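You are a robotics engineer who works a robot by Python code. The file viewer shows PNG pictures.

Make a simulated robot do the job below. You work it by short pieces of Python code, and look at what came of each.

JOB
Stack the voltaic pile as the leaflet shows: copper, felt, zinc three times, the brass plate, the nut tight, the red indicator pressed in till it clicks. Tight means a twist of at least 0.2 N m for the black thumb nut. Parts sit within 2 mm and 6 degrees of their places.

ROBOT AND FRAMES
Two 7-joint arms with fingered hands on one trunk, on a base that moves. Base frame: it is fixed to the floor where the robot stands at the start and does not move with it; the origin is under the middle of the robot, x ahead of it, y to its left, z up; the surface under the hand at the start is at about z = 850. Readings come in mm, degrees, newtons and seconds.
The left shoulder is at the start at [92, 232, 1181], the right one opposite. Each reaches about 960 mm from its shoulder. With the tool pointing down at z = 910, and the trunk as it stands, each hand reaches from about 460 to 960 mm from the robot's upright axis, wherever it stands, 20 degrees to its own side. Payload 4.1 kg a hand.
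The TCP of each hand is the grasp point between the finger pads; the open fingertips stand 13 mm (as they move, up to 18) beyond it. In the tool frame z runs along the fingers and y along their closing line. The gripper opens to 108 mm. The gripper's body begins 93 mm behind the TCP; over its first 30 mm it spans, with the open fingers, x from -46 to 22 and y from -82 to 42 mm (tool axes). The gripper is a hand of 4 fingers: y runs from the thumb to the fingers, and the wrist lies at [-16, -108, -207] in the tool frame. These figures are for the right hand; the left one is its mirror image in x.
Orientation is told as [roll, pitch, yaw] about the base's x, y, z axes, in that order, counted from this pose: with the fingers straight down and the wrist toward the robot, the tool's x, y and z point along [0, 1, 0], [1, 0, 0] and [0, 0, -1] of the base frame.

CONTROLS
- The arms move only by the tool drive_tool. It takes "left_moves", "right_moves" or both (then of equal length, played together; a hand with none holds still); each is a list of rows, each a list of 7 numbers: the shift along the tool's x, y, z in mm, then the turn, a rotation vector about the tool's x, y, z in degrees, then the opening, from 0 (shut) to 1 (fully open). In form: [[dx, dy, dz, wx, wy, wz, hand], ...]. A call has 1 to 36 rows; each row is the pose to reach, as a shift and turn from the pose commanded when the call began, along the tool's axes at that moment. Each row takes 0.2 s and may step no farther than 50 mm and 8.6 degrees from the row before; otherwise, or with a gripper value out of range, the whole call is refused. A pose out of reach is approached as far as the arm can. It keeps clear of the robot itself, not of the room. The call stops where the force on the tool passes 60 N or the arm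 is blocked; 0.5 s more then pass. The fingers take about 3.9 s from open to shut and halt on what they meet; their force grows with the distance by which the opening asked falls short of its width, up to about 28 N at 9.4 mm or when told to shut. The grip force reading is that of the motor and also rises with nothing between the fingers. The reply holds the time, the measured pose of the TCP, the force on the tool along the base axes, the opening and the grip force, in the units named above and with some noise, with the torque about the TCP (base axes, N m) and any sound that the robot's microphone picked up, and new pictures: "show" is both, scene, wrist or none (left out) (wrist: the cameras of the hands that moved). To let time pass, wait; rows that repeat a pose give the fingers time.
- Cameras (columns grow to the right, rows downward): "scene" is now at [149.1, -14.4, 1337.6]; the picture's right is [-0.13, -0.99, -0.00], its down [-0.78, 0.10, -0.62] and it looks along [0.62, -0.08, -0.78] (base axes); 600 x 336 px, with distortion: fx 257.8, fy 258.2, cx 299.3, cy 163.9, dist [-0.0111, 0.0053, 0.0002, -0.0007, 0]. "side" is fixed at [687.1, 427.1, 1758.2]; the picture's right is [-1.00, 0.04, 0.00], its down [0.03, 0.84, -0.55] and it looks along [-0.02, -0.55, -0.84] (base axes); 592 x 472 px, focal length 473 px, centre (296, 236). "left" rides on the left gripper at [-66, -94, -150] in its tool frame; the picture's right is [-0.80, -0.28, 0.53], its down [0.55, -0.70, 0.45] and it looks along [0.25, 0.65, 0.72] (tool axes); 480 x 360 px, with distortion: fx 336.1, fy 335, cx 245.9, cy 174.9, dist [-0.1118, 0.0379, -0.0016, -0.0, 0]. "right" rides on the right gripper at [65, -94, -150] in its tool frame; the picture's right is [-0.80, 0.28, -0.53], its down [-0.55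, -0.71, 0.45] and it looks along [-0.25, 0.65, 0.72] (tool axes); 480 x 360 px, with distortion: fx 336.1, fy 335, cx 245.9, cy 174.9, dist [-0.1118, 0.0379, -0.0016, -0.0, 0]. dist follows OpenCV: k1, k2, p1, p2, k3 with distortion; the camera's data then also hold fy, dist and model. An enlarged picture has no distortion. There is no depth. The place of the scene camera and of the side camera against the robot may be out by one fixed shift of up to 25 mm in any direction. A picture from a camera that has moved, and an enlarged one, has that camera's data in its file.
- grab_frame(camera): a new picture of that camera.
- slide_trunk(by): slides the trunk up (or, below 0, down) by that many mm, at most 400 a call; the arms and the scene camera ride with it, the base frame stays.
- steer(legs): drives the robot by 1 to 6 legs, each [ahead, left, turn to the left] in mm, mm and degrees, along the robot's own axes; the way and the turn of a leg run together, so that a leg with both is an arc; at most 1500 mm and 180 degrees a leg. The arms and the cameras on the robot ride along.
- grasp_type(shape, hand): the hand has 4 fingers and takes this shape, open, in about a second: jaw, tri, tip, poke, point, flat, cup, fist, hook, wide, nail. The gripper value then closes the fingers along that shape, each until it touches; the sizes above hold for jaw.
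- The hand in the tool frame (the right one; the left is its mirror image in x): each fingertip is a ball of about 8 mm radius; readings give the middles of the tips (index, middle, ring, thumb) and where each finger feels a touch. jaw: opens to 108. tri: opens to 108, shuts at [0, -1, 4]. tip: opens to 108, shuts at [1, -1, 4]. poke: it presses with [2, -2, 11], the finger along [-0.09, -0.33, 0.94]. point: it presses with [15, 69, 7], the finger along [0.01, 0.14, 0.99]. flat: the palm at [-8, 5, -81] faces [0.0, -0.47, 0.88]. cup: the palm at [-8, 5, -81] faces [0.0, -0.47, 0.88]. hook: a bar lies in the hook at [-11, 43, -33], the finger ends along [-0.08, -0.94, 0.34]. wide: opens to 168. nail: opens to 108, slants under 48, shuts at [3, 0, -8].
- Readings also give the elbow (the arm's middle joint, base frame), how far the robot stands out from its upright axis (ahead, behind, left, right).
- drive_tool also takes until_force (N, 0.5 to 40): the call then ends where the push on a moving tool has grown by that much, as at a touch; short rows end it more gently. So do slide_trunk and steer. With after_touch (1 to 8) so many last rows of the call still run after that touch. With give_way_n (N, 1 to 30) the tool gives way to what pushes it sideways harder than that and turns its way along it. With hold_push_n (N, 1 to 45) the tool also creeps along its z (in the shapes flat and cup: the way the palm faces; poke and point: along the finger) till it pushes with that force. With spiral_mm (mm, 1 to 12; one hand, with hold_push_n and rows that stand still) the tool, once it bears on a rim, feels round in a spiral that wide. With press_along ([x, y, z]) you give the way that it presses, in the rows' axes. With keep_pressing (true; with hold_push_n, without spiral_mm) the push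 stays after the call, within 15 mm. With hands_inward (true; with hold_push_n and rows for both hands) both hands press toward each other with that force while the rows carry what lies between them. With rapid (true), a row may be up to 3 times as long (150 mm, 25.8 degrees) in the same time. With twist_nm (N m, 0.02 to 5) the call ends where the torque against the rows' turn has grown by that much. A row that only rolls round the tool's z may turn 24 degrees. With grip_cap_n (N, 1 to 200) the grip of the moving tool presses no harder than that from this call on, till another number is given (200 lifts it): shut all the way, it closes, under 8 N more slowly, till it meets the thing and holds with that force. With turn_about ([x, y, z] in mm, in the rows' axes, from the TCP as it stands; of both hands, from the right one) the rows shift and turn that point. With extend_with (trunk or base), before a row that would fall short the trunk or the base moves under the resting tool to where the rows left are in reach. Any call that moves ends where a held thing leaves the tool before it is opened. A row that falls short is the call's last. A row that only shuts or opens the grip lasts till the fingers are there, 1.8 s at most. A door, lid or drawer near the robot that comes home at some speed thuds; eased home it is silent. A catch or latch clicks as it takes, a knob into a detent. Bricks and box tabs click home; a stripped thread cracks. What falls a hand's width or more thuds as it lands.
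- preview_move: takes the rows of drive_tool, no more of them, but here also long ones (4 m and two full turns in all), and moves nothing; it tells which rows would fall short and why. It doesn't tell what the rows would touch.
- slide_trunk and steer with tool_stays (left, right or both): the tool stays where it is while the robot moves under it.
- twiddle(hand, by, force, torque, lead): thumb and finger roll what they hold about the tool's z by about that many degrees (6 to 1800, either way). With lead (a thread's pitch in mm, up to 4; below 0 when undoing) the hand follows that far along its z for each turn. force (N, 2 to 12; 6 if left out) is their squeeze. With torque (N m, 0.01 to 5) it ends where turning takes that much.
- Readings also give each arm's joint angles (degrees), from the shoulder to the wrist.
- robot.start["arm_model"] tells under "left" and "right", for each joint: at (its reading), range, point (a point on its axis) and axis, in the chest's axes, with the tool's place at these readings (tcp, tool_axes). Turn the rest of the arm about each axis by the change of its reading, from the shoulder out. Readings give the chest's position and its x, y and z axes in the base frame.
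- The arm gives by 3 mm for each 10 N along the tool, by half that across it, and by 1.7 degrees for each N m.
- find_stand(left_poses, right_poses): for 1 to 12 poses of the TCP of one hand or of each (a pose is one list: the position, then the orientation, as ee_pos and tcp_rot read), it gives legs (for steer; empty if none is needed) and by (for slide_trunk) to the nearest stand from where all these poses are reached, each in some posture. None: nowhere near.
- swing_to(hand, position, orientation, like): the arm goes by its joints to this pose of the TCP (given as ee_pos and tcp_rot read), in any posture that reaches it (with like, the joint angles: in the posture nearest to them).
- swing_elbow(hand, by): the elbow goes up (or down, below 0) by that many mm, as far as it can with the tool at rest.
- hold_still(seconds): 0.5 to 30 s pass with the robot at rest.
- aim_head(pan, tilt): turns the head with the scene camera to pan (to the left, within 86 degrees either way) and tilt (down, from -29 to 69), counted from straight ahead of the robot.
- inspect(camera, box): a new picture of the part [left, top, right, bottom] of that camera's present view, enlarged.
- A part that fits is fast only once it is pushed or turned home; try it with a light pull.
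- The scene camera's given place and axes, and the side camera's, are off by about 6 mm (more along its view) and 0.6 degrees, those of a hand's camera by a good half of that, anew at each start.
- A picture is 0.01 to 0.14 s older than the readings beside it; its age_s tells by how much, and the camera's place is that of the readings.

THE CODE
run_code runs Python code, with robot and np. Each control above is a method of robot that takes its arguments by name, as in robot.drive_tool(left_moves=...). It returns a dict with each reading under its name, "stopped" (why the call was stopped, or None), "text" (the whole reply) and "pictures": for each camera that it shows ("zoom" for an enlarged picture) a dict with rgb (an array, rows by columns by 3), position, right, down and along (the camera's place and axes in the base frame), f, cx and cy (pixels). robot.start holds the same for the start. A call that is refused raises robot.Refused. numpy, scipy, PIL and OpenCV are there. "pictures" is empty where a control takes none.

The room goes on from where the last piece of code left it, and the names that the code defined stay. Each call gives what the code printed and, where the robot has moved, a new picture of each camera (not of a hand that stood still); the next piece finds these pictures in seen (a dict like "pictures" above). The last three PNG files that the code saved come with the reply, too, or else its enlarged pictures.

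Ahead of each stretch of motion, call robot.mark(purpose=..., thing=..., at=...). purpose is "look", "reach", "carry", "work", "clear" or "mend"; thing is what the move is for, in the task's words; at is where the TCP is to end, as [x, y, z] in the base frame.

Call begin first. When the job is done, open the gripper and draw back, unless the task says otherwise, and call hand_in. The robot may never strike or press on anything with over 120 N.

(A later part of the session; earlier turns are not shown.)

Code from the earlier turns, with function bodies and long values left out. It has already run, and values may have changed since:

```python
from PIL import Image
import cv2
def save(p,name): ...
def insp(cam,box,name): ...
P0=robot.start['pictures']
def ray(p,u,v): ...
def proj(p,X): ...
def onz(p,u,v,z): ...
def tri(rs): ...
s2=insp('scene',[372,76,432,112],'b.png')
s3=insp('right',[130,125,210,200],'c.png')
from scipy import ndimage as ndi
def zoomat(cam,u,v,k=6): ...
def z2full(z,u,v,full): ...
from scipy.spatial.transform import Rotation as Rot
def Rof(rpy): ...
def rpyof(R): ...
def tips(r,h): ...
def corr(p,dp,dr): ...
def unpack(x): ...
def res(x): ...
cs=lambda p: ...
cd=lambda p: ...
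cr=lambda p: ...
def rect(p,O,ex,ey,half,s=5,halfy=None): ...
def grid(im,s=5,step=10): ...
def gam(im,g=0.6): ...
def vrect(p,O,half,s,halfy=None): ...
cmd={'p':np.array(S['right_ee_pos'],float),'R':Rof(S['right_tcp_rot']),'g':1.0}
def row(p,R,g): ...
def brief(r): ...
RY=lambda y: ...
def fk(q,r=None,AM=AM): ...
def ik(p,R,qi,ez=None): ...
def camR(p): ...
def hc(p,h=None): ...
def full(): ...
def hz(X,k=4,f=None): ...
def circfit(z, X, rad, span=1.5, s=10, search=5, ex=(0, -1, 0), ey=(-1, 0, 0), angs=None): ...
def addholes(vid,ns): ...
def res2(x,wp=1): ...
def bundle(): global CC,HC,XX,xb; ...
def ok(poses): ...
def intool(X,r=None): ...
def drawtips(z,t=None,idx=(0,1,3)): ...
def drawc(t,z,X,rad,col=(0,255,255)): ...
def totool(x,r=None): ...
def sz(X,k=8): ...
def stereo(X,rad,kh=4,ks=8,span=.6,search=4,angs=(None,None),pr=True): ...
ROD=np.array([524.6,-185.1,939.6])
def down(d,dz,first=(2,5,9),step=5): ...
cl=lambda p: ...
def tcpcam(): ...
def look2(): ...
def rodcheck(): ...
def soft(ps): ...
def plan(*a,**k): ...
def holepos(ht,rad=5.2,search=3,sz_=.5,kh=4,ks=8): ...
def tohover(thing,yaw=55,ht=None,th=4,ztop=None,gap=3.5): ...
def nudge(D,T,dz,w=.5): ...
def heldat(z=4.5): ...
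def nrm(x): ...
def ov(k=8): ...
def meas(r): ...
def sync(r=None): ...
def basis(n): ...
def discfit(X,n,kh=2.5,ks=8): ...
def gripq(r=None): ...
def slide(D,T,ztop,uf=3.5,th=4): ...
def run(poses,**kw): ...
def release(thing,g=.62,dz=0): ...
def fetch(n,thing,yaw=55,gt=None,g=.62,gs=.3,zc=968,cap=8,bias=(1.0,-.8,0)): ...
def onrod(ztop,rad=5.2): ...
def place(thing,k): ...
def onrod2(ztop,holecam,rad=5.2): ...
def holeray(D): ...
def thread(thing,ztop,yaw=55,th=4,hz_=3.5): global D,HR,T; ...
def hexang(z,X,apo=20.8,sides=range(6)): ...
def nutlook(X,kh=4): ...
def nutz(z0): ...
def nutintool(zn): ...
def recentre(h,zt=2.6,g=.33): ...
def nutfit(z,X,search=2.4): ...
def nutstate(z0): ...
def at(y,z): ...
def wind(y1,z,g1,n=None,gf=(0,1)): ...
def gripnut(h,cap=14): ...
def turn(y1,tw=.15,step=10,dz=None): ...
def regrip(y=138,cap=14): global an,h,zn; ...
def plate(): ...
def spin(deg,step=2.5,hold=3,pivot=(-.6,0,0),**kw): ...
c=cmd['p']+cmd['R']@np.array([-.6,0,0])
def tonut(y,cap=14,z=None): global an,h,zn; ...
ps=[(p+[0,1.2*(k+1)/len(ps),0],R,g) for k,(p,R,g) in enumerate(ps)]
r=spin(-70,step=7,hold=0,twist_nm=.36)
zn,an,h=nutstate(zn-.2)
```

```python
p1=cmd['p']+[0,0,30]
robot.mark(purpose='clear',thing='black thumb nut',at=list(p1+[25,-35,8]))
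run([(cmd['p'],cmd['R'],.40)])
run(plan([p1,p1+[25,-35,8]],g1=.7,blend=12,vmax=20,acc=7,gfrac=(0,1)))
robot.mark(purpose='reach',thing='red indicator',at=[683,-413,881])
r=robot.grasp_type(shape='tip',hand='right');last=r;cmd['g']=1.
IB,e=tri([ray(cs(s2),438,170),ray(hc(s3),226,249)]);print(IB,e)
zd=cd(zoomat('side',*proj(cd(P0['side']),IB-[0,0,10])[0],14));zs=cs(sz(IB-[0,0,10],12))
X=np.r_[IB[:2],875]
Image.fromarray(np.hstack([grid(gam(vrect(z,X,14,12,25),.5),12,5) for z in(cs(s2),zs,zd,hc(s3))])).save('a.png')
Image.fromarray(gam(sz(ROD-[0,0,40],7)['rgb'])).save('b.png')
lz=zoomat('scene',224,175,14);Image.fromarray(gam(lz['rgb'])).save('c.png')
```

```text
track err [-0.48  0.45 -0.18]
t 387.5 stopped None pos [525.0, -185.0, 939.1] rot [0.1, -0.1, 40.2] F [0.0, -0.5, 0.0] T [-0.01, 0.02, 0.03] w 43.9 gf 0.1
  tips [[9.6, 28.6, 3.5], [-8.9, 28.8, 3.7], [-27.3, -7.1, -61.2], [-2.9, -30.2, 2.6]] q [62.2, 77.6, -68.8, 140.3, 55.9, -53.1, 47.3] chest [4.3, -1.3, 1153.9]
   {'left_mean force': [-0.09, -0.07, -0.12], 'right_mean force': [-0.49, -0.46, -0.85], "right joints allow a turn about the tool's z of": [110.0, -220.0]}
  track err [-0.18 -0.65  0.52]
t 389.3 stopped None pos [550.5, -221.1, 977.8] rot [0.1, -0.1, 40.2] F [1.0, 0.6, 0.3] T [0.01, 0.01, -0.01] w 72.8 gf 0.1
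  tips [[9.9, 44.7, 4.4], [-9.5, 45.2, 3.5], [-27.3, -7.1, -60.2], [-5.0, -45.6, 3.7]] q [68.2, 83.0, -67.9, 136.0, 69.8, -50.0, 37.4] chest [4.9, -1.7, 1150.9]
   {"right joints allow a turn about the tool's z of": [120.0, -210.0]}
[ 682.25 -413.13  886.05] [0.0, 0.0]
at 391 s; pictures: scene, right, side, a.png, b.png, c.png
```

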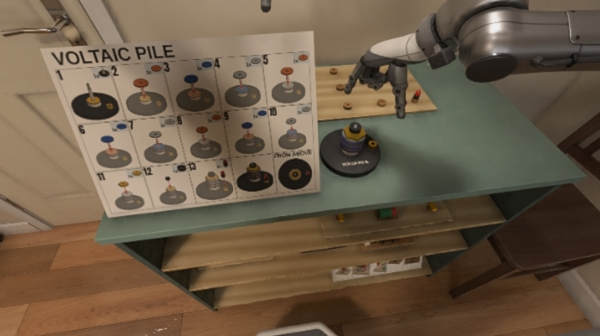

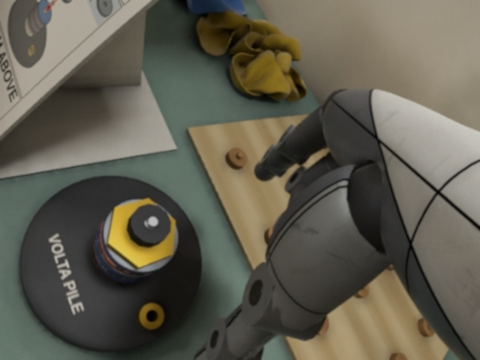

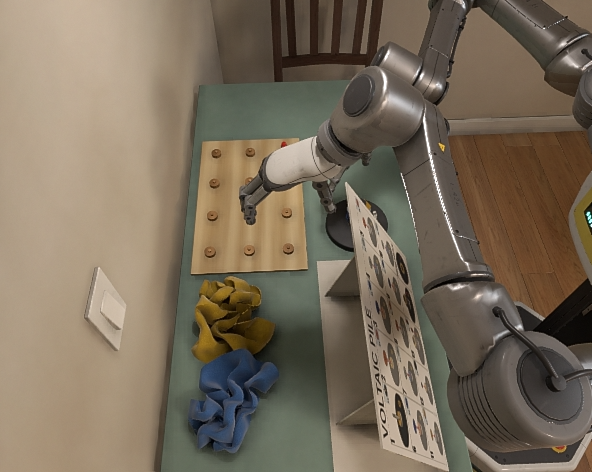

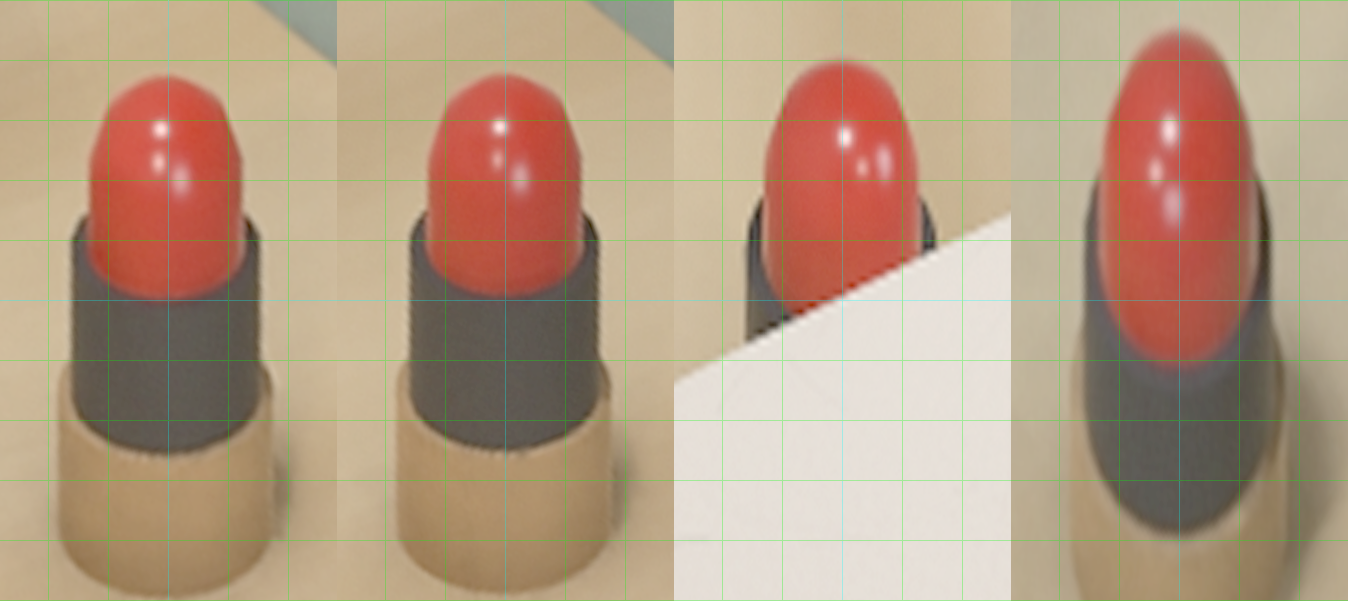

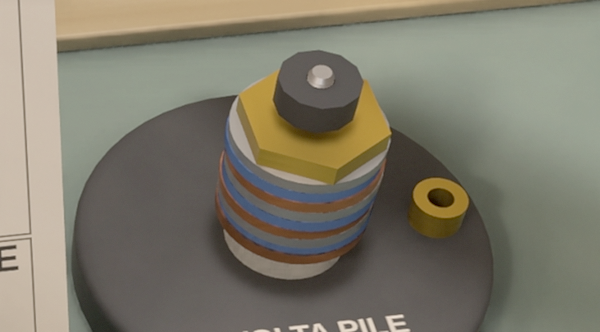

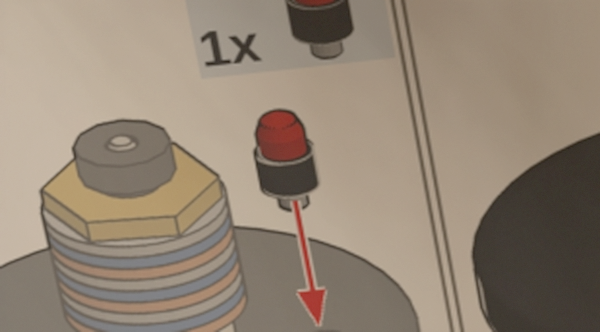

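```python
IC=np.array([682.3,-413.1,879.7])  # middle of the collar's top
GI=np.array([0,-.3,1.7]);R=RY(30)
gp=IC+[1.0,-.6,0]-R@GI
ps=plan([np.r_[gp[:2],950],gp+[0,0,3]],R,.33,blend=35,vmax=24,acc=6,rfrac=(0,.7),gfrac=(0,.7));print(len(ps))
if ok(ps): r=run(ps)
def indpts(X,n=(0,0,1)):
    n=np.array(n,float);e1,e2=basis(n);an=np.radians(np.arange(0,360,15));C=np.cos(an)[:,None]*e1+np.sin(an)[:,None]*e2
    red=np.vstack([X+n*z+C*r_ for z,r_ in((0,6.5),(6.5,6.3),(10.3,4.9),(12.6,2.4))]);col=np.vstack([X+n*z+C*7.9 for z in(0,-12)]);pin=np.vstack([X+n*z+C*4 for z in(-12,-20)])
    return red,col,pin
def redfit(z,X):
    im=z['rgb'].astype(float);m=(im[...,0]>2.3*im[...,1])&(im[...,0]>2.3*im[...,2])&(im[...,0]>35)
    lab,nn=ndi.label(m);m=lab==(1+np.argmax(ndi.sum(m,lab,range(1,nn+1))))
    cen=lambda P:(lambda M:np.array([M['m10'],M['m01']])/M['m00'])(cv2.moments(cv2.convexHull(P.astype(np.float32))))
    c=cen(np.argwhere(m)[:,::-1]);X=np.array(X,float)
    for i in range(3): X=onz(z,*(proj(z,X)[0]+c-cen(proj(z,indpts(X)[0]))),X[2])
    return X
def drawind(z,X,n=(0,0,1)):
    t=gam(z['rgb']).copy()
    for P in indpts(X,n): cv2.polylines(t,[np.round(cv2.convexHull(proj(z,P).astype(np.float32))).astype(np.int32)],True,(0,255,0),1)
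    return t
def indlook(X):
    zh=hc(hz(X,4));zs=cs(sz(X-[0,0,5],12));a=redfit(zh,X);b=redfit(zs,X);h=Rof(last['right_tcp_rot']).T@(a-tcpcam())
    print('hand',a-X,'scene',b-X,'in tool',h,'tcp',meas(last))
    Image.fromarray(drawind(zh,a)).save('b.png');Image.fromarray(drawind(zs,b)).save('c.png');return h
h=indlook(IC)
```

```text
18
  track err [ 0.33 -1.1   1.11]
t 396.8 stopped None pos [682.5, -414.4, 885.3] rot [-0.4, 0.2, 29.7] F [-1.0, -0.5, -0.5] T [-0.03, 0.03, -0.02] w 34.7 gf 0.0
  tips [[-0.5, 26.3, 4.9], [-9.2, -4.5, -51.3], [-27.3, -7.1, -60.2], [-2.2, -25.8, 3.0]] q [61.3, 79.8, -71.7, 99.9, 86.4, -38.2, 5.7] chest [5.5, -2.6, 1154.2]
   {"right joints allow a turn about the tool's z of": [170.0, -110.0]}
hand [ 3.59 -1.09  0.  ] scene [0.06 0.1  0.  ] in tool [0.36 0.9  6.02] tcp [ 683.89 -414.65  885.51]
at 397 s; pictures: scene, right, side, b.png, c.png
```

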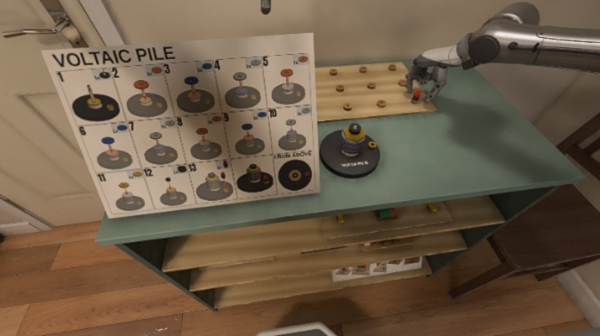

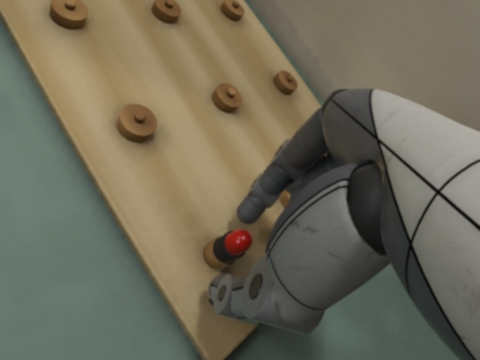

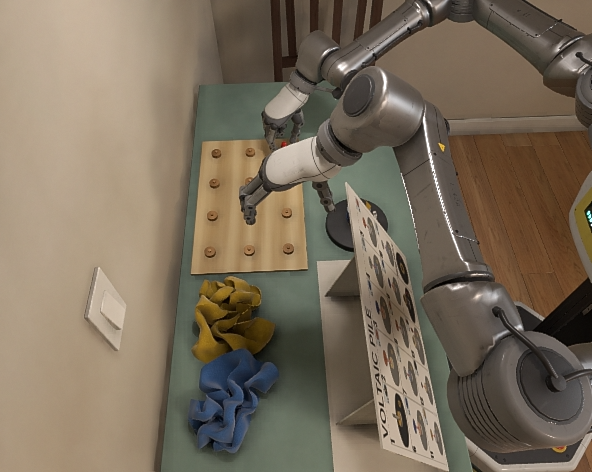

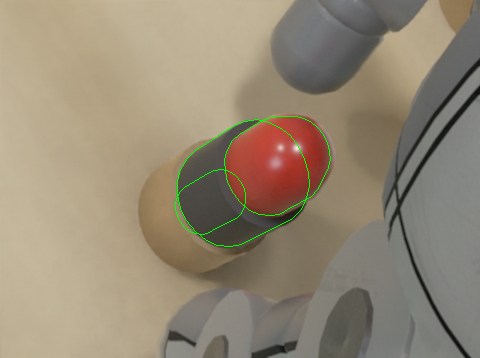

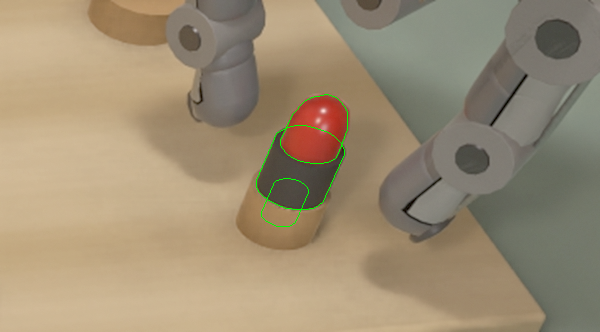

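```python
gp=cmd['p']+cmd['R']@np.array([.4,.6,3.7])
r=run([((gp+cmd['p'])/2,cmd['R'],.30),(gp,cmd['R'],.26)])
h=indlook(IC);d=h-[-.2,0,1.8];print(d)
if np.abs(d).max()<2:
    r=run([(cmd['p']+cmd['R']@d*.6,cmd['R'],0.02)],grip_cap_n=14);gripq();h=indlook(IC)
```

```text
track err [ 0.08 -0.48  0.06]
t 397.8 stopped None pos [683.4, -413.3, 881.0] rot [-0.4, 0.1, 29.7] F [-0.5, 0.7, 0.5] T [-0.01, -0.01, -0.02] w 27.4 gf 0.0
  tips [[1.7, 15.9, 2.9], [-9.3, -4.3, -51.6], [-26.7, -7.0, -61.4], [-0.7, -17.8, 2.0]] q [60.9, 79.7, -71.8, 99.8, 85.9, -37.8, 5.8] chest [5.4, -2.6, 1154.2]
   {"right joints allow a turn about the tool's z of": [170.0, -110.0]}
hand [ 1.72 -0.23  0.  ] scene [-0.62 -0.1   0.  ] in tool [ 0.69 -0.29  1.09] tcp [ 684.   -413.54  880.9 ]
[ 0.89 -0.29 -0.71]
t 399.6 stopped None pos [683.6, -413.2, 881.0] rot [-0.4, 0.1, 29.8] F [1.1, 0.2, -0.5] T [0.05, -0.03, 0.0] w 12.1 gf 14.4
  tips [[1.2, 13.5, 4.3], [-9.2, -3.4, -57.4], [-26.5, -8.1, -66.0], [-0.4, -13.2, 2.6]] q [60.9, 79.7, -71.8, 99.8, 85.9, -37.8, 5.8] chest [5.5, -2.6, 1154.2]
   {'right_touch': [[1.3, 8.4, 4.2], None, None, [0.4, -8.2, 3.1]], "right joints allow a turn about the tool's z of": [170.0, -110.0]}
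contacts 2 below tip centre by [-0.1  0.5]
hand [2.14 0.54 0.  ] scene [-0.54  0.15  0.  ] in tool [0.94 0.21 1.09] tcp [ 684.16 -413.34  880.9 ]
at 400 s; pictures: scene, right, side, b.png, c.png
```

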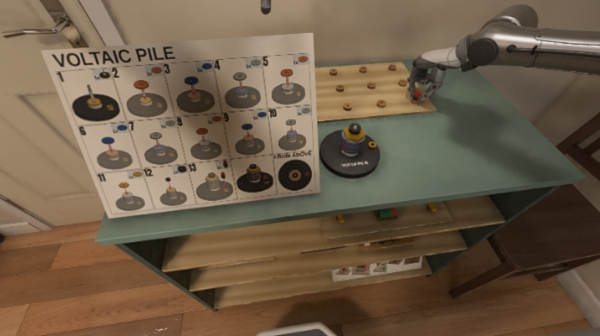

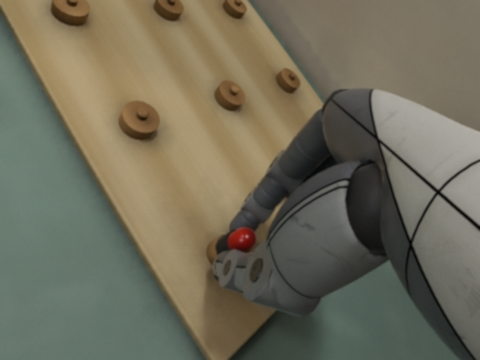

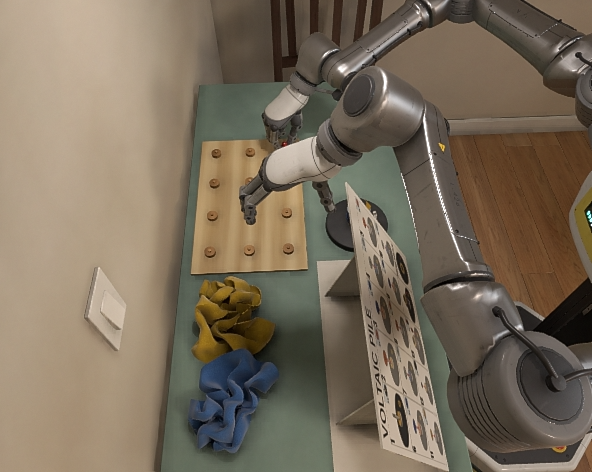

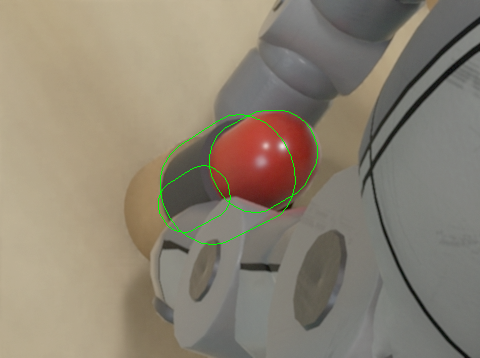

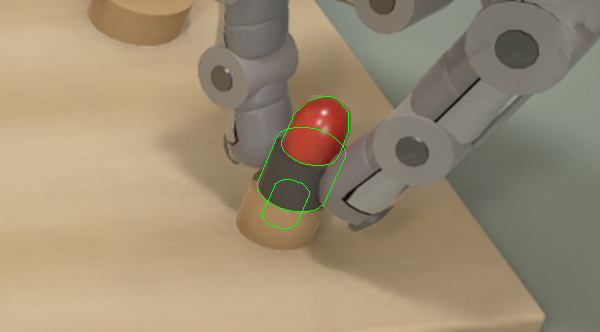

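```python
hi_=np.array([.7,.2,1.2]);R=RY(30);SKT=np.array([525.0,-237.3,876.1])
tp=SKT+[1.2,0,33]-R@hi_
robot.mark(purpose='carry',thing='red indicator',at=list(tp-[0,0,21]))
ps=plan([cmd['p']+[0,0,50],np.r_[tp[:2],936],tp],R,blend=[28,20],vmax=30,acc=6);print(len(ps))
if ok(ps): r=run(ps);gripq()
X=tcpcam()+R@hi_
zh=hc(hz(X-[0,0,16],3.3));zs=cs(sz(X-[0,0,14],9))
a=redfit(zh,X);b=redfit(zs,X)
c,rc,*_=circfit(zh,SKT,4.48,span=.5,search=3);d,rd,*_=circfit(zs,SKT,4.48,span=.5,search=2)
print('ind hand',a,'scene',b,'socket hand',c-SKT,rc,'scene',d-SKT,rd,'rel',a-c,b-d)
Image.fromarray(drawind(zh,a)).save('b.png');Image.fromarray(drawind(zs,b)).save('c.png')
```

```text
18
  track err [ 0.75 -1.19  1.92]
t 403.7 stopped None pos [526.6, -239.5, 912.3] rot [-0.1, 0.1, 29.9] F [0.3, -0.2, 1.1] T [-0.01, 0.02, -0.02] w 11.7 gf 14.0
  tips [[1.2, 13.5, 4.3], [-9.5, -3.4, -62.7], [-26.7, -3.7, -70.6], [-0.4, -13.2, 2.6]] q [56.6, 83.2, -70.4, 140.1, 48.0, -51.1, 54.9] chest [3.7, -1.3, 1151.9]
   {'right_touch': [[0.8, 7.1, 3.6], None, None, [0.1, -7.3, 3.0]], "right joints allow a turn about the tool's z of": [110.0, -220.0]}
contacts 2 below tip centre by [-0.7  0.4]
ind hand [ 526.96 -237.5   910.95] scene [ 524.84 -238.22  910.95] socket hand [1.57 0.16 0.  ] 4.410453005044363 scene [-0.33  0.04  0.  ] 4.468504309898856 rel [ 0.39 -0.35 34.85] [ 0.17 -0.96 34.85]
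at 404 s; pictures: scene, right, side, b.png, c.png
```

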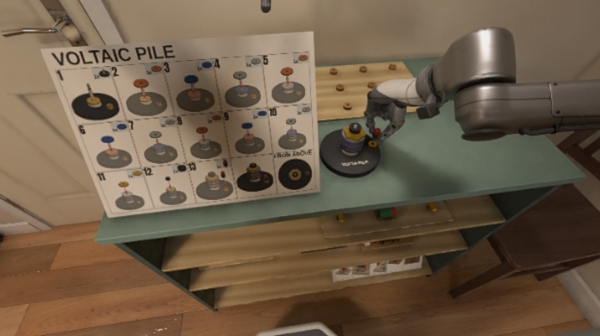

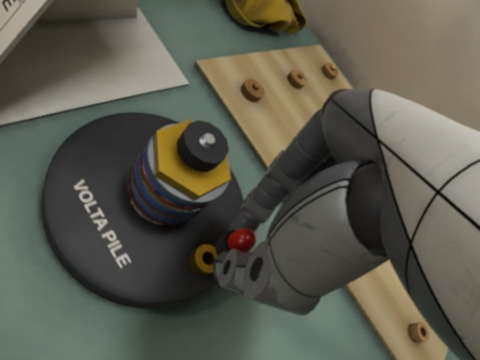

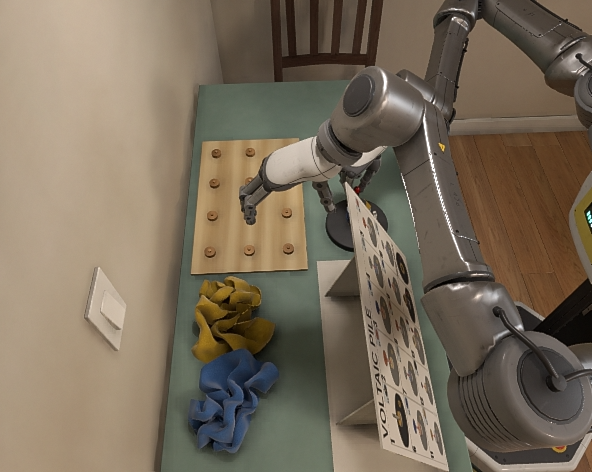

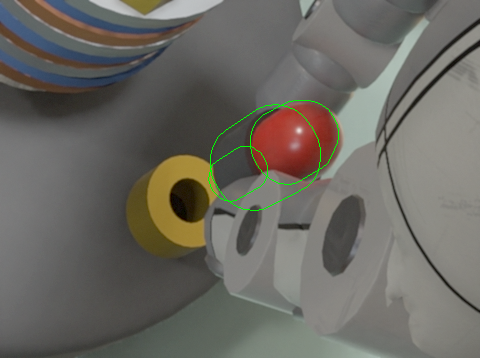

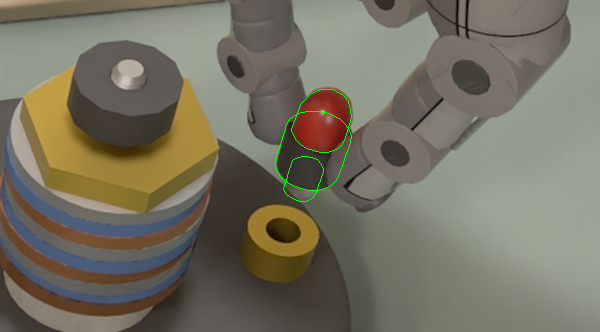

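```python
def indrel():
    X=np.r_[(tcpcam()+Rof(last['right_tcp_rot'])@hi_)[:2],meas(last)[2]-hi_[2]]
    zh=hc(hz(X-[0,0,10],3.3));zs=cs(sz(X-[0,0,10],11));a=redfit(zh,X);b=redfit(zs,X)
    c,*_=circfit(hc(hz(ROD,6)),ROD,3,span=.3,search=3)
    o,dd=ray(zs,*proj(zs,b)[0]);Q=SKT+[-.33,.04,0];P=o+dd*((Q-o)[:2]@dd[:2])/(dd[:2]@dd[:2])
    print('rel hand',a-(c-ROD)-SKT,'scene',b-Q,'collar bottom above socket if centred',round(P[2]-12-SKT[2],2))
    Image.fromarray(drawind(zh,a)).save('b.png');Image.fromarray(gam(zs['rgb'])).save('c.png');return a-(c-ROD)-SKT,b-Q
r=run(down([-.2,.5],12,first=(2,6,10),step=4));u_,v_=indrel()
e=(u_+v_)/2
if np.linalg.norm(e[:2])<2:
    r=run(down(-e*.7,e[2]-12,first=(.5,1.5),step=1.3),until_force=4);print(r['text'][-200:]);indrel()
```

```text
track err [-1.   -0.79  1.44]
t 405.0 stopped None pos [525.0, -239.2, 900.4] rot [0.0, 0.1, 29.9] F [-0.8, -0.8, -0.9] T [-0.04, -0.01, 0.03] w 12.0 gf 13.8
  tips [[1.2, 13.5, 4.3], [-9.5, -3.4, -62.7], [-26.7, -3.7, -70.6], [-0.4, -13.2, 2.6]] q [54.9, 82.3, -70.8, 139.6, 45.5, -50.8, 55.4] chest [3.7, -1.4, 1151.9]
   {'right_touch': [[0.9, 7.4, 3.9], None, None, [0.4, -8.3, 3.2]], "right joints allow a turn about the tool's z of": [110.0, -230.0]}
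rel hand [-0.55  0.41 22.67] scene [-0.75 -0.16 22.67] collar bottom above socket if centred 10.15
t 406.7 stopped stopped in row 6 (right hand): the force on the tool changed by as much as was asked; the commanded pose now lies on the row's line, as far along as the tool got pos [525.9, -238.9, 897.2] rot [-0.1, 0.1, 29.9] F [-0.3, 1.0, -0.8] T [0.01, 0.01, -0.01] w 11.7 gf 13.7
  tips [[1.2, 13.5, 4.3], [-9.5, -3.4, -62.7], [-26.7, -3.7, -70.6], [-0.4, -13.2, 2.6]] q [54.3, 82.1, -70.8, 139.3, 44.9, -50.5, 55.4] chest [3.5, -1.1, 1151.8]
   {'right_touch': [[1.1, 8.7, 3.9], None, None, [-0.1, -8.1, 3.3]], "right joints allow a turn about the tool's z of": [110.0, -230.0], 'stopped in row 6 (right hand)': "the force on the tool changed by as much as was asked; the commanded pose now lies on the row's line, as far along as the tool got"}
12, 1.0]]
head pan, tilt: [-7.3, 51.2]
stopped in row 6 (right hand): the force on the tool changed by as much as was asked; the commanded pose now lies on the row's line, as far along as the tool got
rel hand [-1.09 -0.69 19.77] scene [-0.92 -0.4  19.77] collar bottom above socket if centred 7.23
at 407 s; pictures: scene, right, side, b.png, c.png
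```

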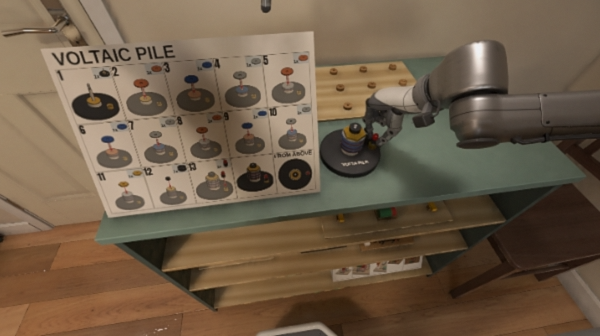

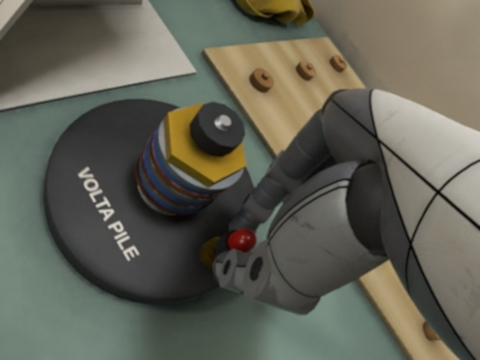

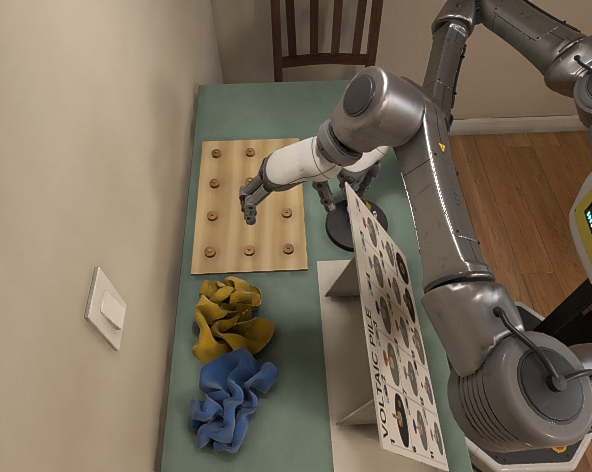

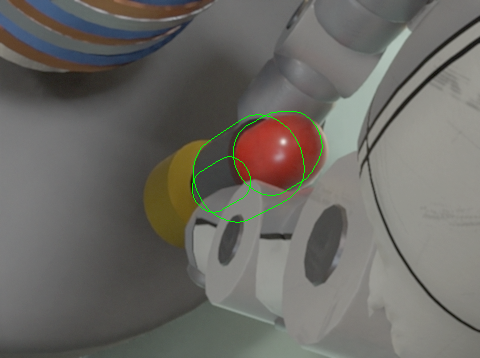

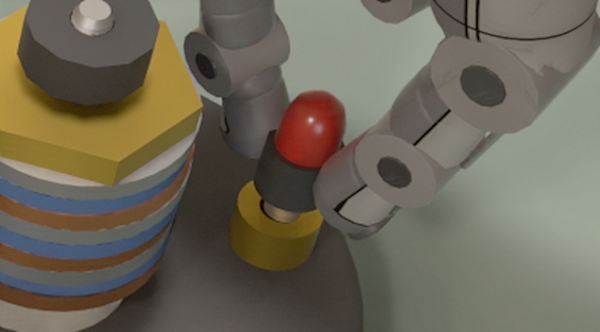

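```python
zs=corr(cs(sz(SKT,16)),[.33,-.04,0],[0,0,0])
t=grid(gam(rect(zs,SKT,[0,-1,0],[-1,0,0],12,25),.5),25,1);cv2.circle(t,(300,300),112,(255,255,0),1);cv2.circle(t,(300,300),227,(255,255,0),1)
Image.fromarray(np.hstack([t,gam(rect(zs,SKT,[0,-1,0],[-1,0,0],12,25),.5)])).save('a.png')
```

```text
at 407 s; pictures: a.png
```

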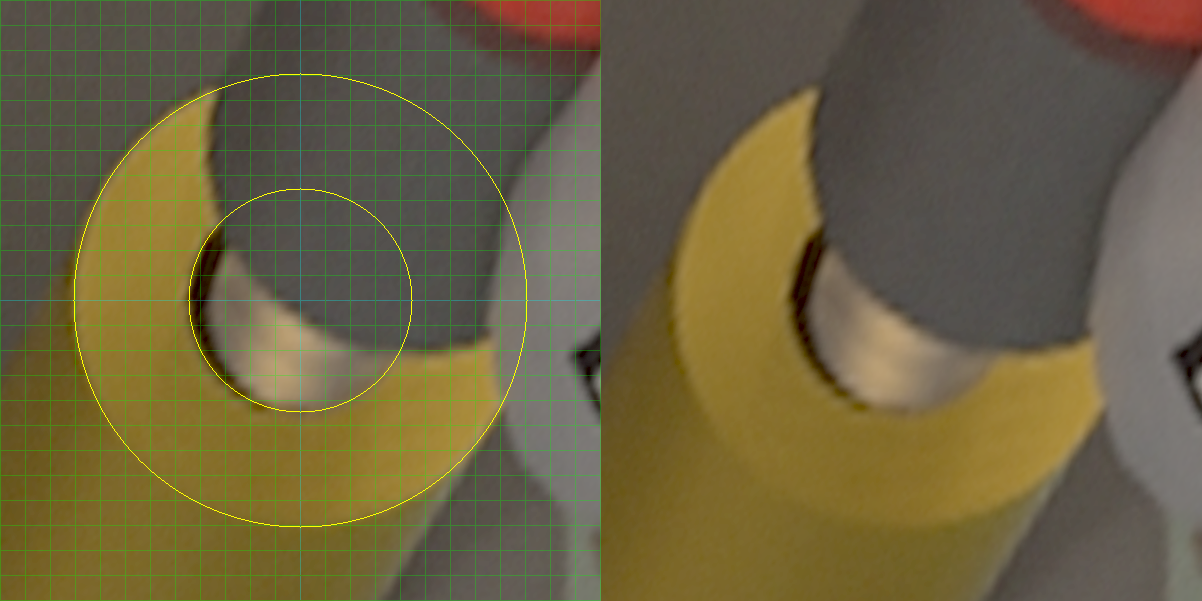

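```python
robot.mark(purpose='work',thing='red indicator',at=[526,-238.5,889.5])
r=run(down([.6,.55],8,first=(-.2,.5,1.5),step=1.1),until_force=10,grip_cap_n=22);print(r['text'][-250:]);indrel()
```

```text
t 409.0 stopped None pos [526.5, -238.4, 889.1] rot [0.0, 0.0, 30.1] F [-3.2, 1.5, 2.4] T [0.0, -0.04, -0.03] w 10.4 gf 22.1
  tips [[1.2, 13.5, 4.3], [-9.5, -3.4, -62.7], [-26.7, -3.7, -70.6], [-0.4, -13.2, 2.6]] q [53.4, 81.5, -70.9, 138.8, 43.7, -50.3, 55.6] chest [3.2, -0.9, 1151.9]
   {'right_touch': [[0.7, 7.4, 3.5], None, None, [0.6, -7.5, 3.1]], "right joints allow a turn about the tool's z of": [110.0, -230.0], 'heard': 'snap'}
0, 281.0]
robot x, y, heading: [0.4, 0.6, -0.4]
stands out: [756.0, 289.0, 363.0, 659.0]
chest position: [3.2, -0.9, 1151.9]
chest axes: [[1.0, 0.0001, -0.0036], [-0.0001, 1.0, 0.0011], [0.0036, -0.0011, 1.0]]
head pan, tilt: [-7.3, 51.2]
heard: snap
rel hand [ 0.13  0.95 12.05] scene [ 0.08  0.13 12.05] collar bottom above socket if centred 0.05
at 409 s; pictures: scene, right, side, b.png, c.png
```

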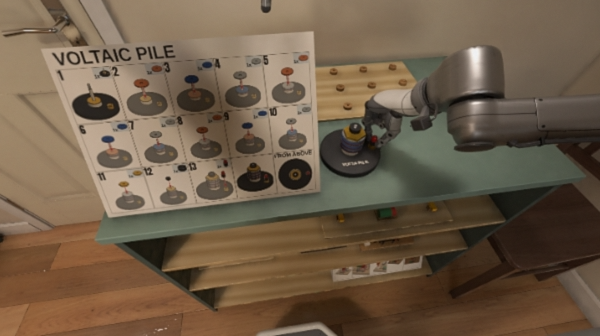

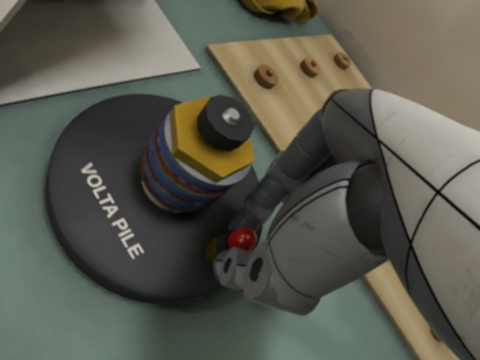

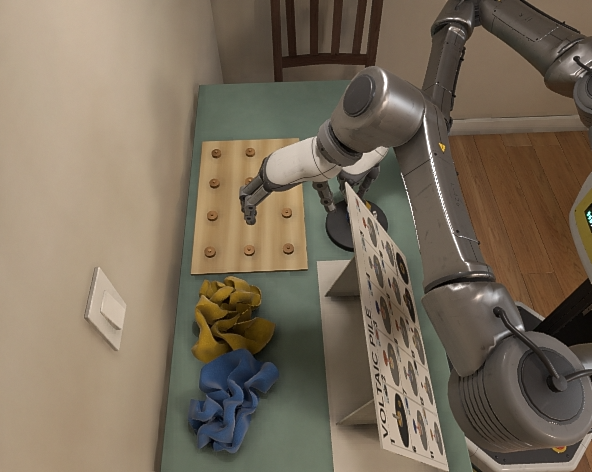

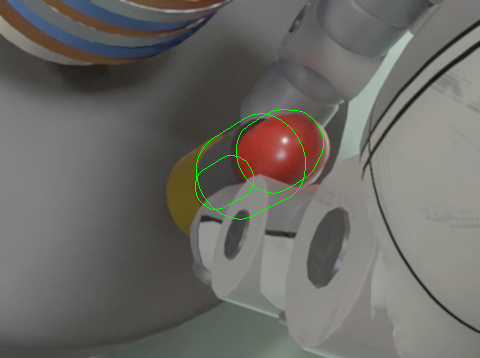

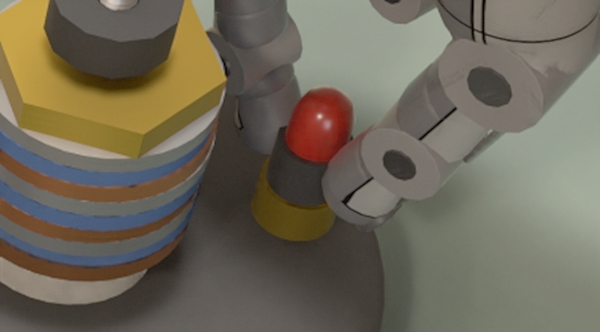

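```python
p0=cmd['p'].copy()
ps=[(p0+[-.4,.2,a],cmd['R'],cmd['g']) for a in(.4,.8,1.2,1.6,1.9,1.9,1.9)]
r=run(ps,until_force=5);print(r['text'][-250:]);indrel()
```

```text
t 410.9 stopped None pos [526.7, -238.1, 889.4] rot [0.0, 0.1, 30.0] F [-2.2, 0.9, -1.4] T [-0.01, 0.0, -0.02] w 10.3 gf 21.8
  tips [[0.7, 11.7, 5.1], [-9.5, -3.4, -62.7], [-26.7, -3.7, -70.6], [-0.4, -13.2, 2.6]] q [53.6, 81.4, -70.9, 138.9, 43.9, -50.6, 55.6] chest [3.5, -1.3, 1151.9]
   {'left_mean force': [0.02, -0.2, -0.27], 'right_mean force': [-2.47, 0.8, -1.75], 'right_touch': [[0.5, 7.5, 4.1], None, None, [0.4, -8.1, 2.9]], "right joints allow a turn about the tool's z of": [110.0, -230.0]}
 (down, up): [-659.0, 281.0]
robot x, y, heading: [0.4, 0.6, -0.4]
stands out: [756.0, 289.0, 362.0, 658.0]
chest position: [3.5, -1.3, 1151.9]
chest axes: [[1.0, 0.0, -0.0039], [0.0, 1.0, 0.0014], [0.0039, -0.0014, 1.0]]
head pan, tilt: [-7.3, 51.2]
rel hand [-0.59  0.85 12.57] scene [-0.44  0.49 12.57] collar bottom above socket if centred -0.1
at 411 s; pictures: scene, side, b.png, c.png
```

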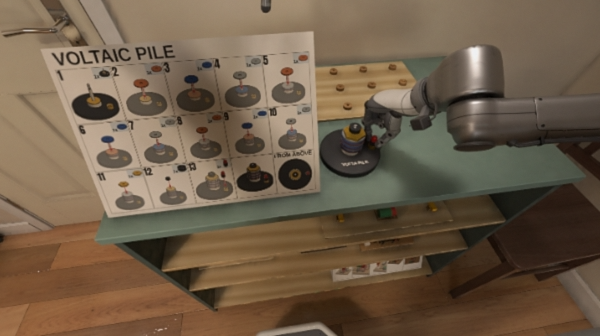

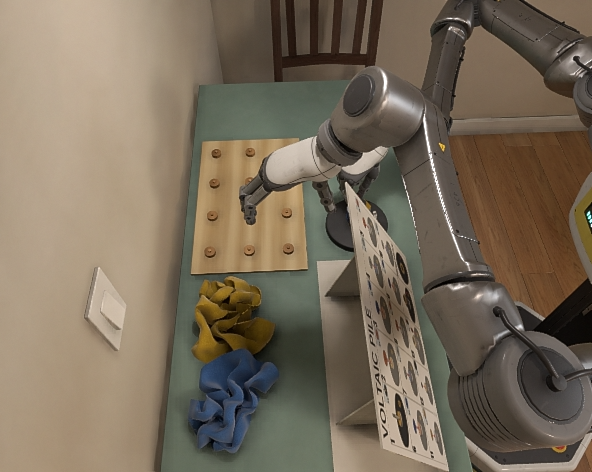

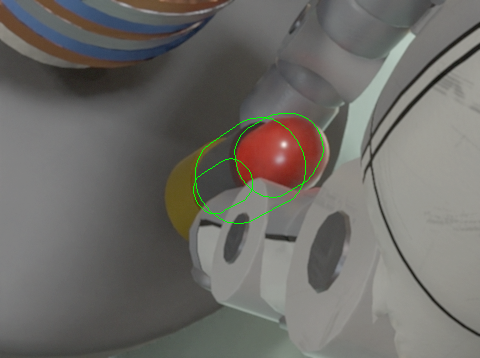

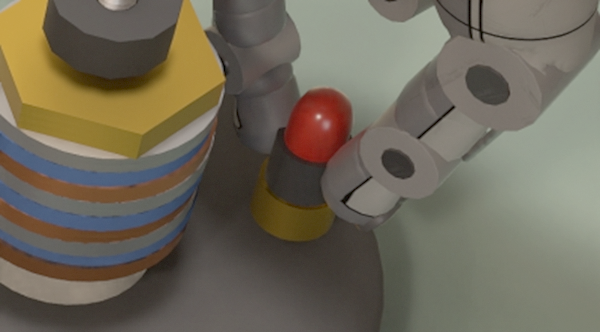

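```python
pe=np.array([545,-330,1040.])
robot.mark(purpose='clear',thing='red indicator',at=list(pe))
run([(cmd['p'],cmd['R'],.33)])
ps=plan([cmd['p']+[0,-3,65],pe],RY(55),1.0,blend=28,vmax=24,acc=6,rfrac=(.35,1),gfrac=(.3,1))
if ok(ps): r=run(ps)
print(r['text'][-200:]);rodcheck();plate()
zs=cs(sz(ROD+[0,-15,-40],6.5));zh=hc(hz(ROD+[0,-15,-40],2.6))
Image.fromarray(gam(zs['rgb'],.7)).save('b.png');Image.fromarray(gam(zh['rgb'],.7)).save('c.png')
```

```text
track err [1.21 0.75 0.  ]
t 412.6 stopped None pos [526.8, -238.1, 890.4] rot [-0.1, 0.1, 30.0] F [-0.3, 0.1, 0.5] T [-0.03, 0.02, -0.01] w 38.8 gf 0.2
  tips [[-0.2, 25.8, 4.2], [-8.6, -4.5, -52.3], [-26.3, -7.8, -61.0], [-1.9, -27.0, 2.3]] q [53.7, 81.4, -70.9, 138.9, 44.0, -50.6, 55.6] chest [3.7, -1.3, 1151.9]
   {'left_mean force': [0.1, 0.02, -0.01], 'right_mean force': [-0.71, 0.17, -0.49], "right joints allow a turn about the tool's z of": [110.0, -230.0]}
  track err [ 0.07 -1.23 -0.68]
t 415.7 stopped None pos [545.2, -331.8, 1039.7] rot [0.2, -0.1, 55.3] F [-0.5, -0.5, 0.2] T [-0.03, -0.02, 0.01] w 107.2 gf 0.0
  tips [[-0.7, 61.9, 3.0], [-8.9, -3.7, -51.1], [-26.3, -7.8, -61.0], [-7.2, -61.2, 2.1]] q [70.3, 96.1, -60.1, 123.5, 112.9, -52.3, -13.1] chest [3.7, -1.6, 1151.9]
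   {"right joints allow a turn about the tool's z of": [160.0, -180.0]}
[0.4, 0.6, -0.4]
stands out: [756.0, 289.0, 362.0, 676.0]
chest position: [3.7, -1.6, 1151.9]
chest axes: [[1.0, 0.0, -0.0041], [0.0, 1.0, 0.0017], [0.0041, -0.0017, 1.0]]
head pan, tilt: [-7.3, 51.2]
rod by scene [-0.26 -0.16  0.  ] 3.03 socket [2.94 3.3  0.  ] 4.56
[(30, 3.9, 2.5, 19.9), (90, 5.4, 1.25, 20.8), (150, 3.5, 1.75, 21.7), (210, 5.6, 1.25, 21.9), (270, 4.4, 1.25, 20.9), (330, 2.2, -12.5, 20.3)]
[(30, 3.7, -7.5, 21.0), (90, 3.6, 12.5, 22.0), (150, 5.1, -7.0, 22.5), (210, 4.8, 1.25, 22.0), (270, 4.8, 2.0, 21.4), (330, 4.0, 0.25, 20.1)]
at 416 s; pictures: scene, right, side, a.png, b.png, c.png
```

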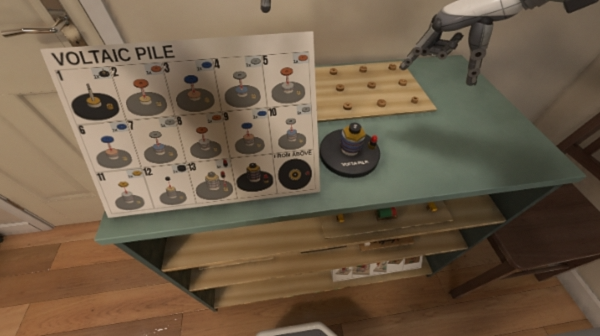

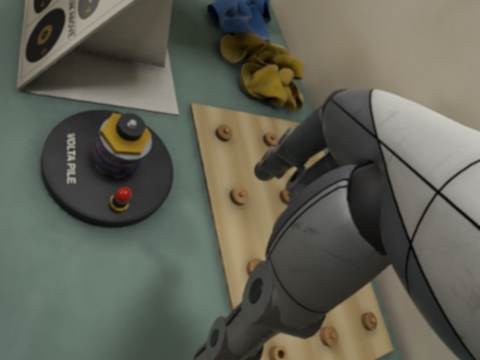

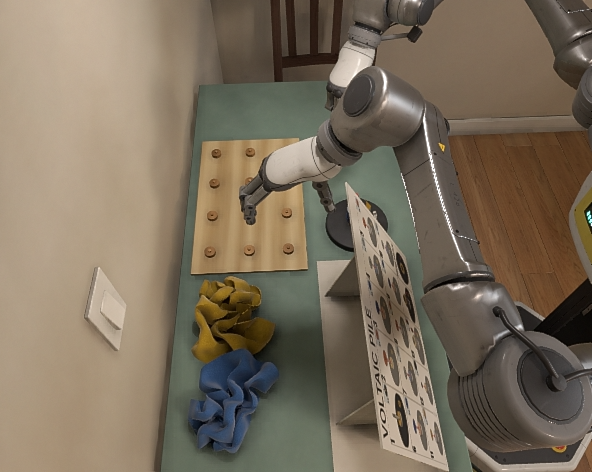

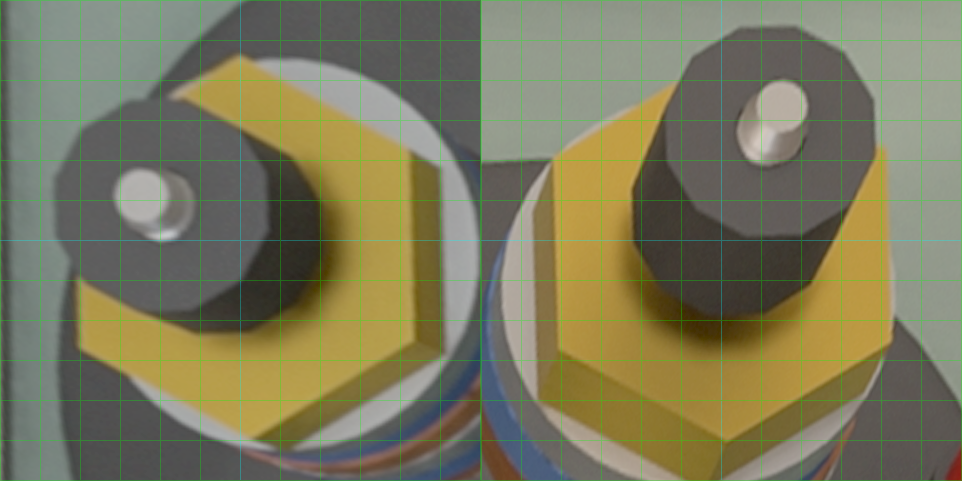

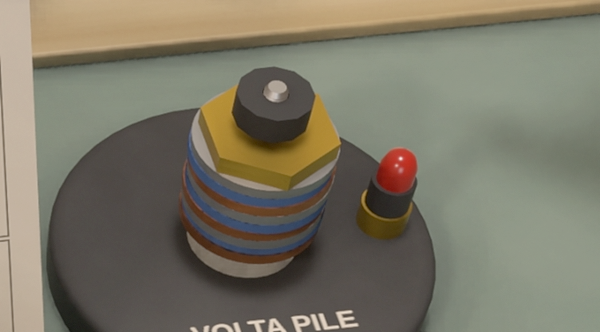

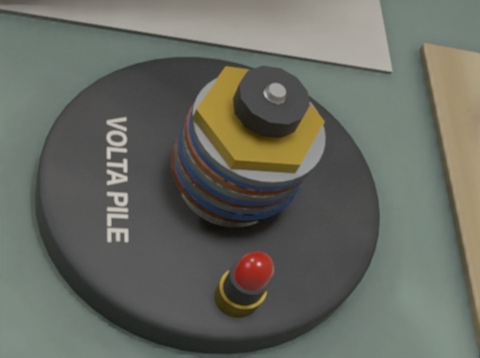

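```python
X=np.r_[ROD[:2],902]
zs=corr(cs(sz(X,7)),[.28,.14,0],[0,0,0]);a,*_=circfit(hc(hz(ROD,6)),ROD,3,span=.3,search=3);zh=corr(hc(hz(X,4)),ROD-a,[0,0,0])
ims=[]
for z in(zs,zh):
    t=gam(vrect(z,X,31,8,45),.55).copy()
    for x,c in((25,(0,255,0)),(27,(255,0,0))):
        for s in(-1,1): cv2.line(t,(248+s*x*8,0),(248+s*x*8,720),c,1)
    ims.append(t)
Image.fromarray(np.hstack(ims)).save('a.png')
z=corr(cs(sz(SKT+[0,0,8],12)),[.33,-.04,0],[0,0,0]);b=redfit(z,SKT+[0,0,12]);print('indicator offset',b-SKT-[0,0,12]);Image.fromarray(drawind(z,SKT+[0,0,12])).save('b.png')
f=robot.grab_frame(camera='side')['pictures']['side']
Image.fromarray(np.clip(abs(f['rgb'].astype(int)-P0['side']['rgb'].astype(int))*3,0,255).astype(np.uint8)).save('c.png')
```

```text
indicator offset [ 0.19 -0.24  0.  ]
at 416 s; pictures: a.png, b.png, c.png
```

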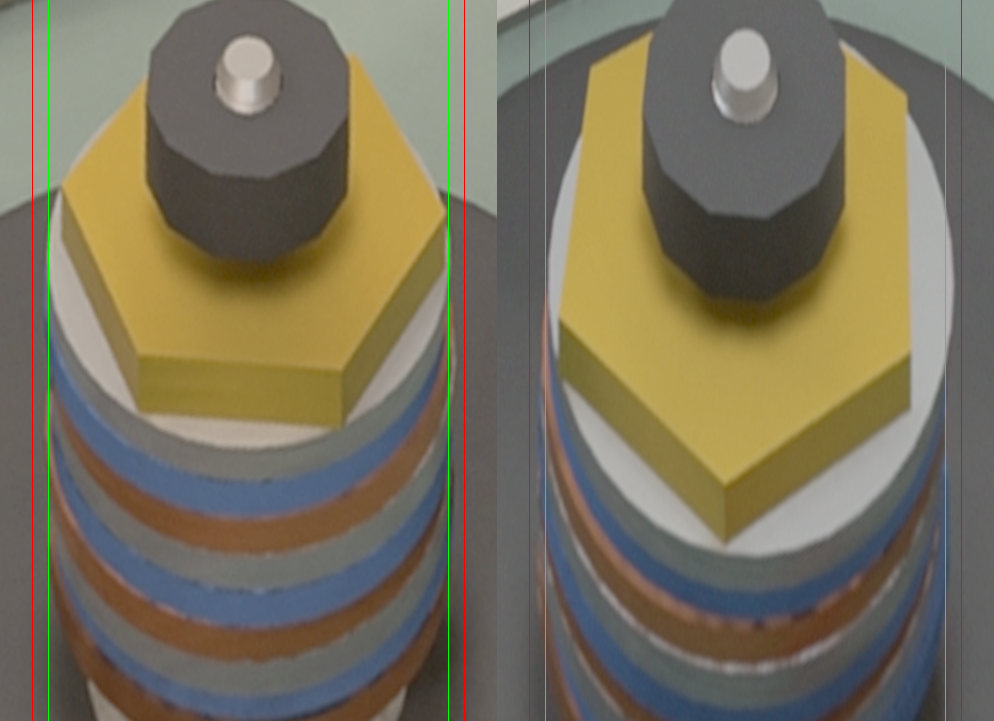

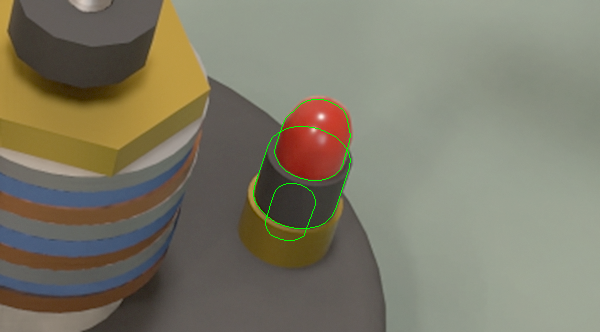

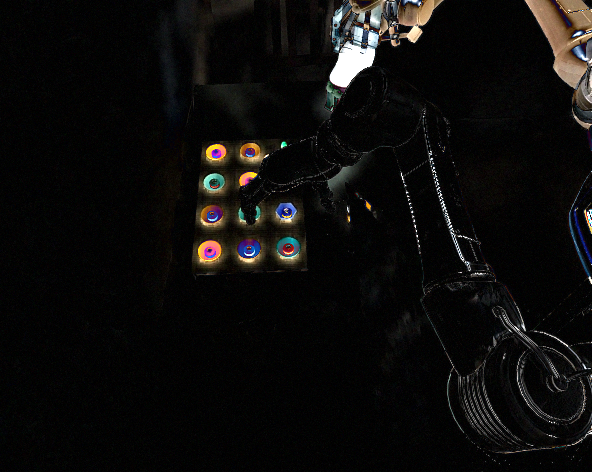

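Request:
hand_in()

```text
Handed in.
```

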